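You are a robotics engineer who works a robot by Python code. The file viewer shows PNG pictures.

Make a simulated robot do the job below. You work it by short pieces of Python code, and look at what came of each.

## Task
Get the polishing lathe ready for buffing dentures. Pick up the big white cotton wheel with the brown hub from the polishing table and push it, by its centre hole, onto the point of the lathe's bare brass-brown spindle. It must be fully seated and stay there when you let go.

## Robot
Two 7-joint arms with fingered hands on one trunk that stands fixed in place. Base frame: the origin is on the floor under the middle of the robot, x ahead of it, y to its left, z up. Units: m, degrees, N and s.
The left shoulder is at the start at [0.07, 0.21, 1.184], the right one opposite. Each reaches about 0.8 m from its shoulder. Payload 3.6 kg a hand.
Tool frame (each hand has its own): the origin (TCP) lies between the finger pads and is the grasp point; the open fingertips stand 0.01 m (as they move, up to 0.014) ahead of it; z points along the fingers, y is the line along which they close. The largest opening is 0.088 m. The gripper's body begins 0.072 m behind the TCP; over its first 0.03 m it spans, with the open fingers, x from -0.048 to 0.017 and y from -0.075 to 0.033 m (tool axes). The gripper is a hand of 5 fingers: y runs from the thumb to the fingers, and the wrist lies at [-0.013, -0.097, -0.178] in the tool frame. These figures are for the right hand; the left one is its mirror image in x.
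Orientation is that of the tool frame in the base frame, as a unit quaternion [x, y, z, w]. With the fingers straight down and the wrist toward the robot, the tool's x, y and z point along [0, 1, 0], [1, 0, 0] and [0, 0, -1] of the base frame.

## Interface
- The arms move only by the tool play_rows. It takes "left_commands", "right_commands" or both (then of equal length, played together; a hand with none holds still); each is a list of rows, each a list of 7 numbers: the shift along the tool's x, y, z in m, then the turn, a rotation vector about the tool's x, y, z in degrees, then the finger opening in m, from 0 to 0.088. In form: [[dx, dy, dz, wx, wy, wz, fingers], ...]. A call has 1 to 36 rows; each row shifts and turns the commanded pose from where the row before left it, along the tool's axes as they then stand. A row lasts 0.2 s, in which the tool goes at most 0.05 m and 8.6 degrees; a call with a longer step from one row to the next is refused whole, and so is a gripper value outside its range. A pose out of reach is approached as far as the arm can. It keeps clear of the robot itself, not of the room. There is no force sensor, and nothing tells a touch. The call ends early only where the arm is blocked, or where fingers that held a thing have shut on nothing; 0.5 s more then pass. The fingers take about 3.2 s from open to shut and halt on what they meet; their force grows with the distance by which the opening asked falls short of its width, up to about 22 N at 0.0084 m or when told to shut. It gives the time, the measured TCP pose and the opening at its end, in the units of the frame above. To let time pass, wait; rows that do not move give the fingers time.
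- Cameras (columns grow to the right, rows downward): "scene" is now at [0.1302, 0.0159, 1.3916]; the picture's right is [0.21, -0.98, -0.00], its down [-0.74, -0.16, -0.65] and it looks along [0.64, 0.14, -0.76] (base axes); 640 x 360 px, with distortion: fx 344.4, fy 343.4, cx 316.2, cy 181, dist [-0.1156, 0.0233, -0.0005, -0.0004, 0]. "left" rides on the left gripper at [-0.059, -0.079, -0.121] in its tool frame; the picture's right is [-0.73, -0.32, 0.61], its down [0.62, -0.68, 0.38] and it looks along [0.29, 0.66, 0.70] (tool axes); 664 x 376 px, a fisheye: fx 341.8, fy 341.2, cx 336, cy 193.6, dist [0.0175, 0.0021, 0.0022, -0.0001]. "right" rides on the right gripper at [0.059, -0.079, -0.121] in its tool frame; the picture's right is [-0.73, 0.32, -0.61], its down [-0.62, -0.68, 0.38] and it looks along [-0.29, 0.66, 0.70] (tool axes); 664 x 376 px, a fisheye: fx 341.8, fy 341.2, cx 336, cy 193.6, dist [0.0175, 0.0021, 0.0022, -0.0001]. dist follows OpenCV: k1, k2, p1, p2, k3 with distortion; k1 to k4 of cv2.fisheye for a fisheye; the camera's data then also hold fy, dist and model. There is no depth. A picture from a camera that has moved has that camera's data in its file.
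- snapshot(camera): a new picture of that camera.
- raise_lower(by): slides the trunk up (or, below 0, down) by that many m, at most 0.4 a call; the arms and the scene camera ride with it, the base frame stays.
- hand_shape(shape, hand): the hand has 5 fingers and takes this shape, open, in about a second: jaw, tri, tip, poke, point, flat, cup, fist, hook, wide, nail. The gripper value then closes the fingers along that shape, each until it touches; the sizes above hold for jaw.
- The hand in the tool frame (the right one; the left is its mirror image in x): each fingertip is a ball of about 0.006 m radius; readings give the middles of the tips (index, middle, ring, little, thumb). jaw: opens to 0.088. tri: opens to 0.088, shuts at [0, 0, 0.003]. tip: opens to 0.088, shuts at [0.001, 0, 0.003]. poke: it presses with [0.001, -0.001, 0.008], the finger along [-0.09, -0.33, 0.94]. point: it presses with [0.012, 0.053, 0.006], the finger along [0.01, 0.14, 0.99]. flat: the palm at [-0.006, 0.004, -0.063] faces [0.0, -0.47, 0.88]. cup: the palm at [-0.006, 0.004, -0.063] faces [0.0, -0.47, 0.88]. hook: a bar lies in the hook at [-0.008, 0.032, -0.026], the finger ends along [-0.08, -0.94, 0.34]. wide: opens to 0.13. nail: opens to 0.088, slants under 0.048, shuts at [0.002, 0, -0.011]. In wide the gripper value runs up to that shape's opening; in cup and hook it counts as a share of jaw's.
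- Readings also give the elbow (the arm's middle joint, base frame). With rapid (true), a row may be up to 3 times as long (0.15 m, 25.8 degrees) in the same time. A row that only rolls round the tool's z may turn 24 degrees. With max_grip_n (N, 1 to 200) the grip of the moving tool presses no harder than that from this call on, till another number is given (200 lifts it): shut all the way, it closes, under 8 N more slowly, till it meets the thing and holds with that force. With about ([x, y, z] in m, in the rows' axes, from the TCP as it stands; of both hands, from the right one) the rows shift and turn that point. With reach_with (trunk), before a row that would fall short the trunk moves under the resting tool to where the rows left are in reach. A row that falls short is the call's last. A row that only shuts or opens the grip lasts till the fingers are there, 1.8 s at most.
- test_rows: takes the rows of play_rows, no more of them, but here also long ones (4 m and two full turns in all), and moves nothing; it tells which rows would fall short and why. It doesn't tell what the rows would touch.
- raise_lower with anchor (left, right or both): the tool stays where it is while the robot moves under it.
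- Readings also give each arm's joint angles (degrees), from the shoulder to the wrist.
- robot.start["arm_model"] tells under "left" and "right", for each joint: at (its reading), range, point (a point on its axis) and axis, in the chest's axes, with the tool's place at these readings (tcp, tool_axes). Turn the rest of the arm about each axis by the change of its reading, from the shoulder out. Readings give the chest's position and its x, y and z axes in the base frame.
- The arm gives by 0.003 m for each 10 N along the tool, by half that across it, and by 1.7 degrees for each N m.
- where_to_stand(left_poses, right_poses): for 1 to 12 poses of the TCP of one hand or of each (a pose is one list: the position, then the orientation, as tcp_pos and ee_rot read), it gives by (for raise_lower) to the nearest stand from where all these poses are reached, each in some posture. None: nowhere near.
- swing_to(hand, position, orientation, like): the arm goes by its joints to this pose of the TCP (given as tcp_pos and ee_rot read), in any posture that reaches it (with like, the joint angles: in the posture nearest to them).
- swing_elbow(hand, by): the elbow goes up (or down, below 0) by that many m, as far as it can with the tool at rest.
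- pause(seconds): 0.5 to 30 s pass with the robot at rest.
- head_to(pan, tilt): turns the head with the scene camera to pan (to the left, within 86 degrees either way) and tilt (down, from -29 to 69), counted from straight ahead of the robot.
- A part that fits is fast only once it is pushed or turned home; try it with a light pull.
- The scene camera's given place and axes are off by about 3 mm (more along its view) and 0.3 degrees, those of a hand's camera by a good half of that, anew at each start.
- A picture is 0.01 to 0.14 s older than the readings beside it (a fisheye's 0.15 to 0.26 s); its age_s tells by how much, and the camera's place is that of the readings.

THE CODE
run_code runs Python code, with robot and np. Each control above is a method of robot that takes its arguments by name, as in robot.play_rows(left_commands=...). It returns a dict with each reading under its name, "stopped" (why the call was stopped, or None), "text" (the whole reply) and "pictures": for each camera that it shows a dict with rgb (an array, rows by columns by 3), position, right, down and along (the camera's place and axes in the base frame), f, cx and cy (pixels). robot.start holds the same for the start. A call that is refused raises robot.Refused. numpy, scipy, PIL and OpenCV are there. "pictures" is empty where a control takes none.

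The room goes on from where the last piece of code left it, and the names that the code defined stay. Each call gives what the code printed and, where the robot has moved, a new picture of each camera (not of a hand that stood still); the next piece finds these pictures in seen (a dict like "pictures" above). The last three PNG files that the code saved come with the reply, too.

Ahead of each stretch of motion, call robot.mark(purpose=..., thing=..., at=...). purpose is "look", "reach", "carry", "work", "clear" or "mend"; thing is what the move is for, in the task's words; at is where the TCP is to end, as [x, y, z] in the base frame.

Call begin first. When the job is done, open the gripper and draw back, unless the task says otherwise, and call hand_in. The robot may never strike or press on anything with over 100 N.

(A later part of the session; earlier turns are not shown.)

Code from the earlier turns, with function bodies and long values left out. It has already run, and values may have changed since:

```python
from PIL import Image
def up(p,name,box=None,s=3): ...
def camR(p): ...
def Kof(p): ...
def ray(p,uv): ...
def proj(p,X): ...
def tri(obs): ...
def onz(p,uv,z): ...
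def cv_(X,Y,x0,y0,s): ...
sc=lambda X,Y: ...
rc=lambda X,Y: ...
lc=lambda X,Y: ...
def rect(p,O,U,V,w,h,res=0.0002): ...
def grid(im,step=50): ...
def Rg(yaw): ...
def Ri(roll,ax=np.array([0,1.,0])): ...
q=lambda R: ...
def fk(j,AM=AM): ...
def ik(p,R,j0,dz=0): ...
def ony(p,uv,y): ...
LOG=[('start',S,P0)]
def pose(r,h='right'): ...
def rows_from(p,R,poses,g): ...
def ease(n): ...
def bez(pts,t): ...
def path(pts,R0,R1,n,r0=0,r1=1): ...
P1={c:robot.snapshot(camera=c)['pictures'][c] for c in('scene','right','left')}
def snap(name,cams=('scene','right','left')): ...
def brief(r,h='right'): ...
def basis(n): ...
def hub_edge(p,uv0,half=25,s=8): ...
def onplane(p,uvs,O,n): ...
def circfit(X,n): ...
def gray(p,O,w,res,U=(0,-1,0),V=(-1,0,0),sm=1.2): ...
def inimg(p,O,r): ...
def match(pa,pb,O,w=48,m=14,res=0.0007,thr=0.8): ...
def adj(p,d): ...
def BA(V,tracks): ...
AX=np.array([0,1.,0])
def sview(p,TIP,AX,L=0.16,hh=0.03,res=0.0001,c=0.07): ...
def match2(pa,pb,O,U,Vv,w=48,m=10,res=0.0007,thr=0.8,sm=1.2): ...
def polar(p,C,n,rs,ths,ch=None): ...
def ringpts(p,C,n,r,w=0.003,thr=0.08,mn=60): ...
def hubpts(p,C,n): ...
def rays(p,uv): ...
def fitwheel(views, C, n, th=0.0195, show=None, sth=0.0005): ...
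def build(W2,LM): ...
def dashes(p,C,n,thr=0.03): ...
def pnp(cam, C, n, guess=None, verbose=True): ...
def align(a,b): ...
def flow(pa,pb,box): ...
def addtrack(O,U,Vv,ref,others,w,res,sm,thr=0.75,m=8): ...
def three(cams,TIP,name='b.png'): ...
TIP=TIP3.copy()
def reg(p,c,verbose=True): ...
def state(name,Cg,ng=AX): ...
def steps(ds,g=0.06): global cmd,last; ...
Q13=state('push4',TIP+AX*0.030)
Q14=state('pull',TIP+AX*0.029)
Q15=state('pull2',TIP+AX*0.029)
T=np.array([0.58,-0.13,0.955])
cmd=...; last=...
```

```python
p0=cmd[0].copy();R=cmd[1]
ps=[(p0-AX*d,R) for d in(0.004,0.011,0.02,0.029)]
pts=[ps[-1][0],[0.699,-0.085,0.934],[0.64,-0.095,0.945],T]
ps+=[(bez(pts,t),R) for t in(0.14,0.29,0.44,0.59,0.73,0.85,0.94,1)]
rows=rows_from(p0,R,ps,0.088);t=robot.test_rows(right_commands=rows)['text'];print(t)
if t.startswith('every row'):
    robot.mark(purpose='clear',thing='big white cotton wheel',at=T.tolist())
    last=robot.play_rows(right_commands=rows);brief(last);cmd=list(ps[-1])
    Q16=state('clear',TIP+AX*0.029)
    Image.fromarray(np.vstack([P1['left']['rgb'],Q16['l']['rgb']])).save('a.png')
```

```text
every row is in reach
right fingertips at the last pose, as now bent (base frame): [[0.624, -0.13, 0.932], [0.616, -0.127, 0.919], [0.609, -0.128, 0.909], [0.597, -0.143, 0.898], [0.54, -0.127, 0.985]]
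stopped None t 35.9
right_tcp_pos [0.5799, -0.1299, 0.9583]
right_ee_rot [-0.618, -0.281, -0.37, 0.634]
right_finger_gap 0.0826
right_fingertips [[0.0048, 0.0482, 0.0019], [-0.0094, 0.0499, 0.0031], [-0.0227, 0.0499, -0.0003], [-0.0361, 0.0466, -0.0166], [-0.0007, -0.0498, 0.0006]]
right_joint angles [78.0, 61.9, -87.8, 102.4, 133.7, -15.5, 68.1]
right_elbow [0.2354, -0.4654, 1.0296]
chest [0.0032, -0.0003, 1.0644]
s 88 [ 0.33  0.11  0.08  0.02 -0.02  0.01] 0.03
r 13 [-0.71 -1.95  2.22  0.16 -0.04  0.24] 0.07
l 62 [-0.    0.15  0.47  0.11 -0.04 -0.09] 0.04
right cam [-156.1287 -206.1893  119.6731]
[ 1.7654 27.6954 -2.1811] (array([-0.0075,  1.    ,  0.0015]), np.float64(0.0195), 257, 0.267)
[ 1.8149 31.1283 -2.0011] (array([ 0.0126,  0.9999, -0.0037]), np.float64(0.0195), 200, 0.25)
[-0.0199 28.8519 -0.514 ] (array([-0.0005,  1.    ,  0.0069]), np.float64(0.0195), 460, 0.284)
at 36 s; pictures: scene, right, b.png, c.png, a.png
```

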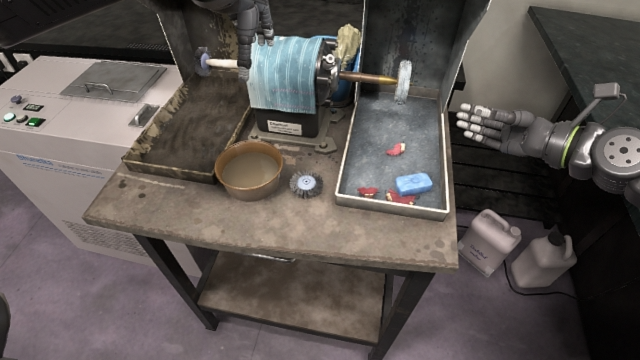

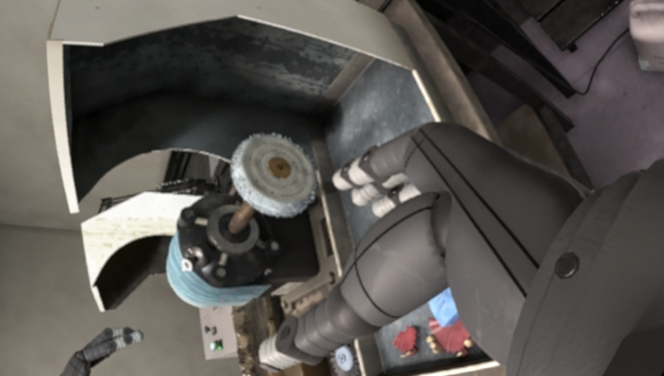

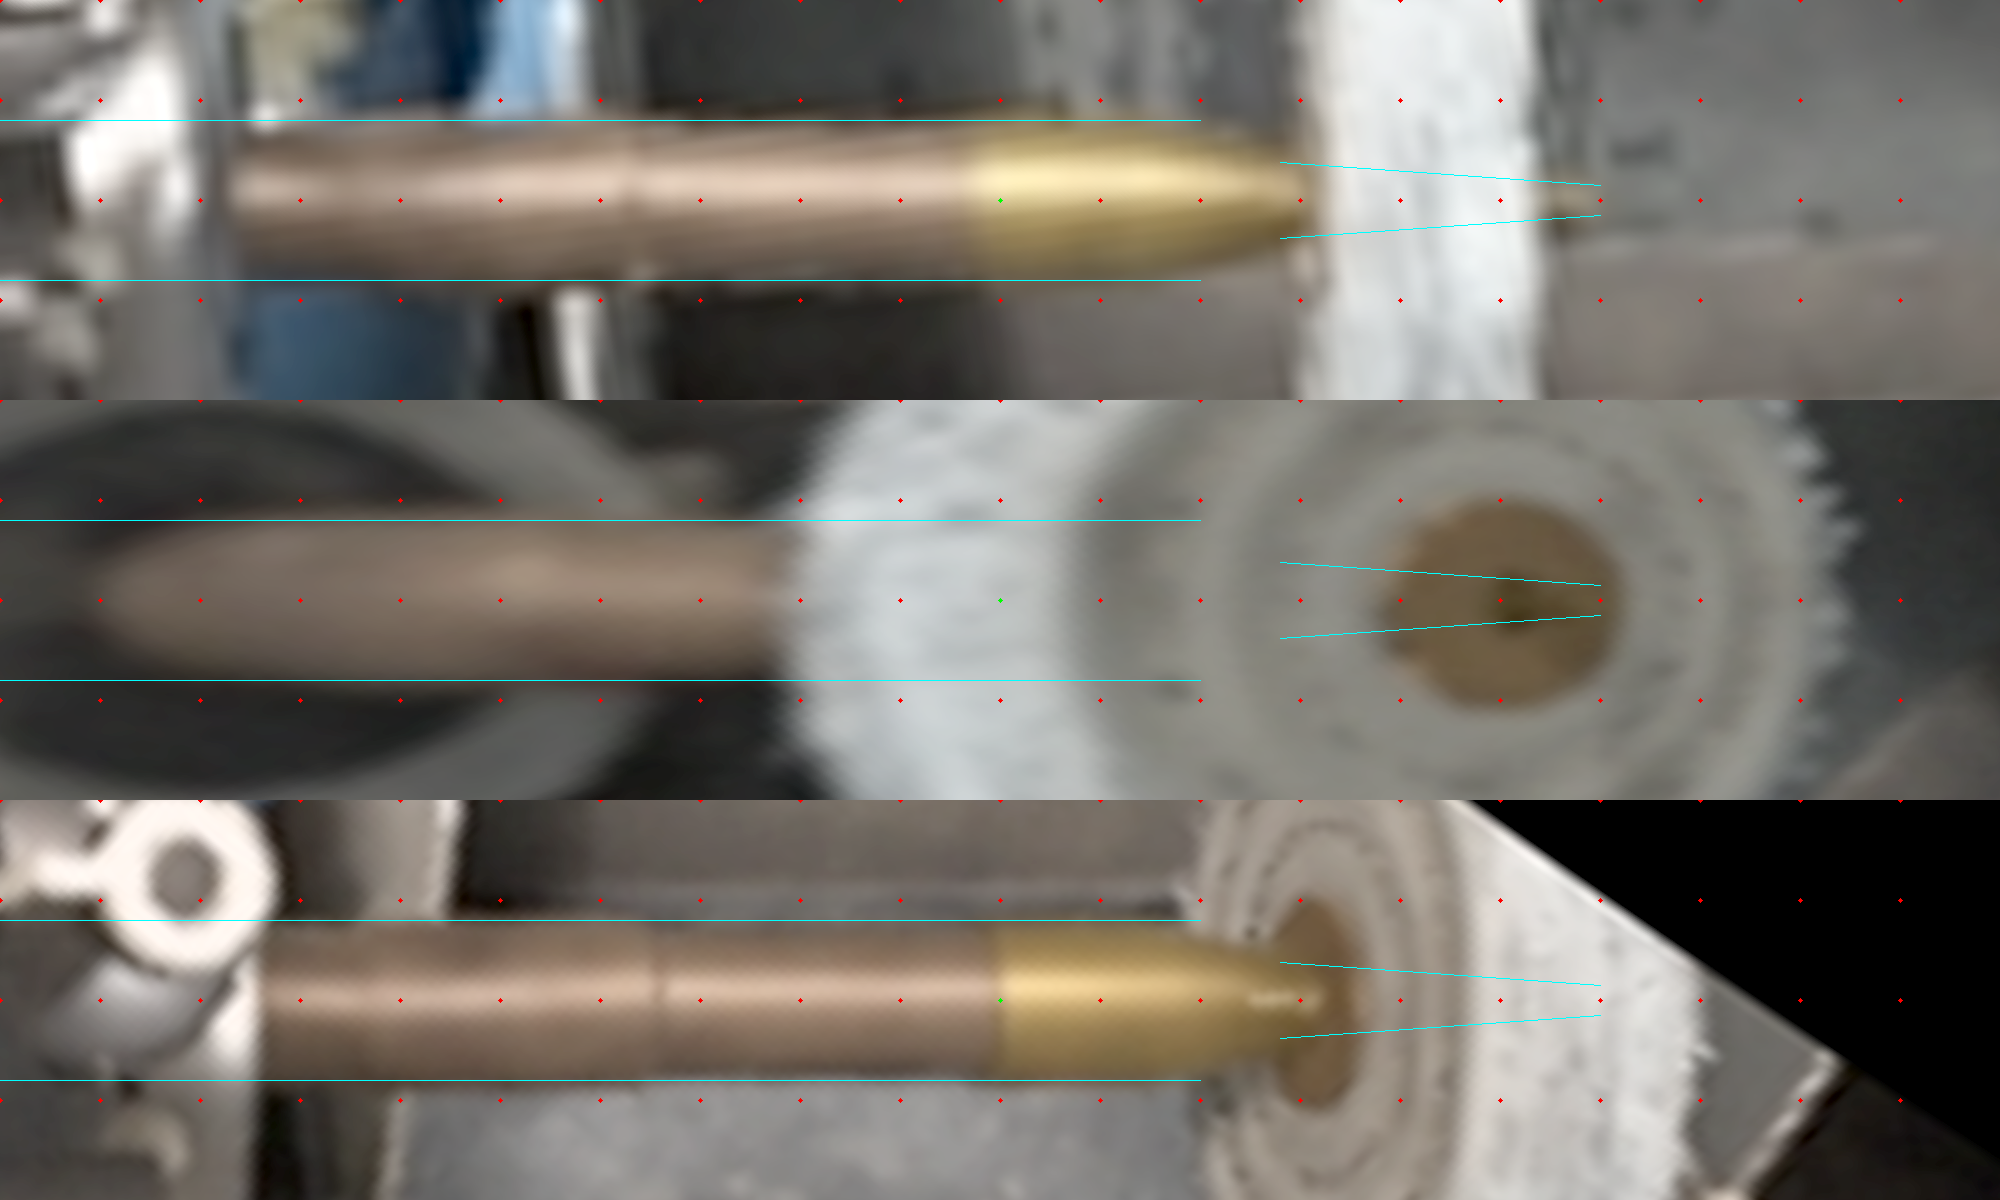

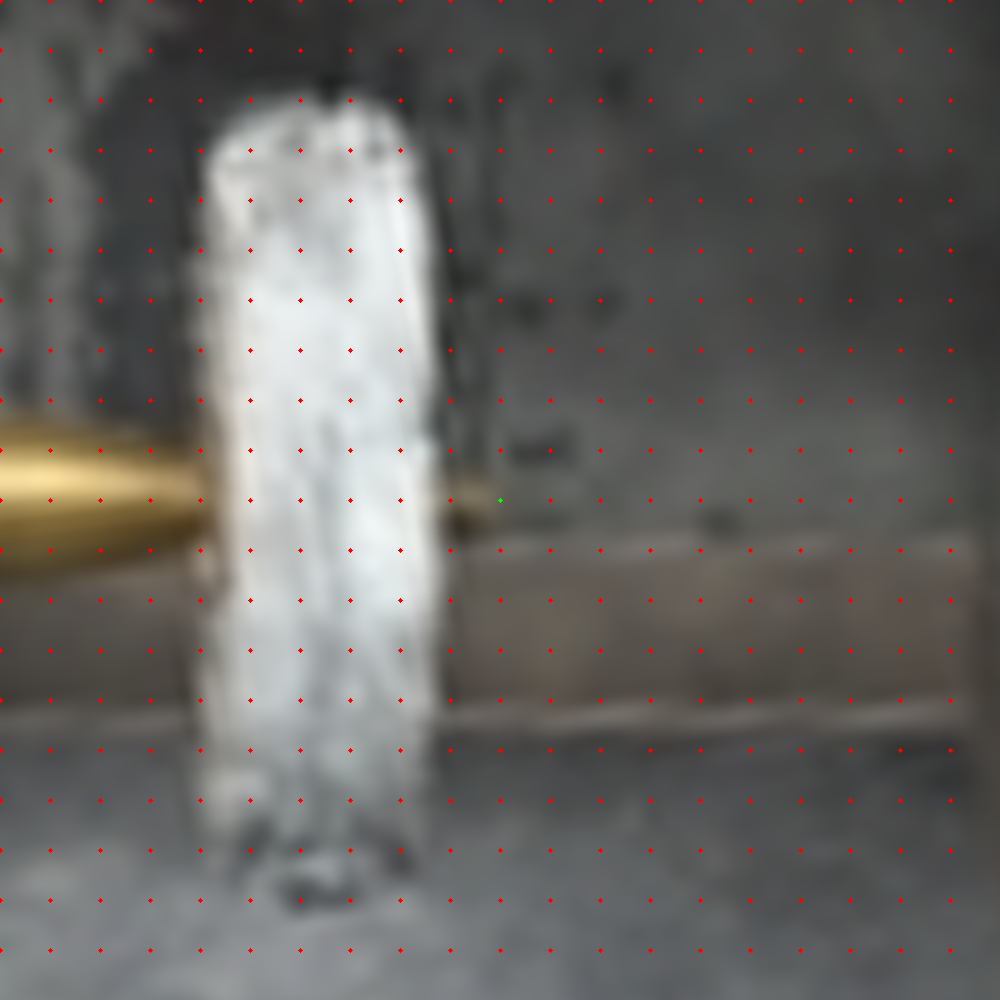

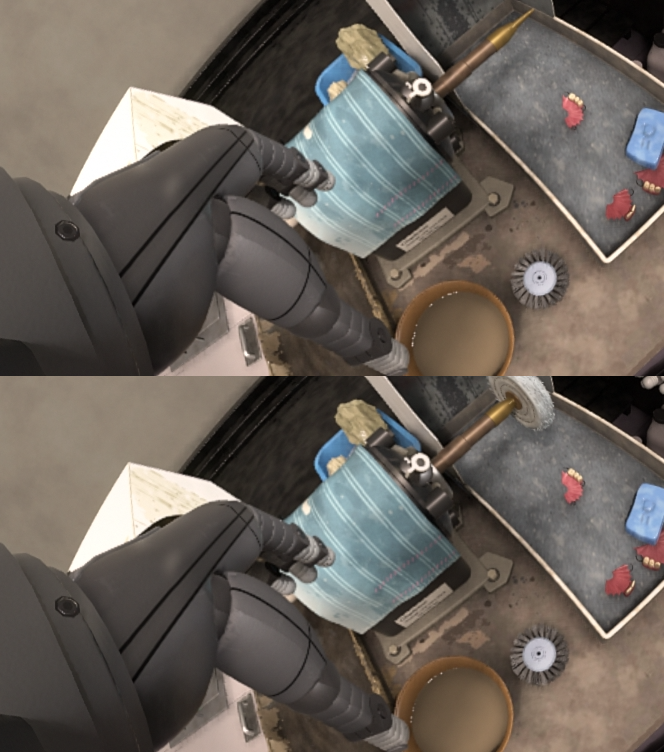

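Request:
hand_in()

```text
Handed in.
```

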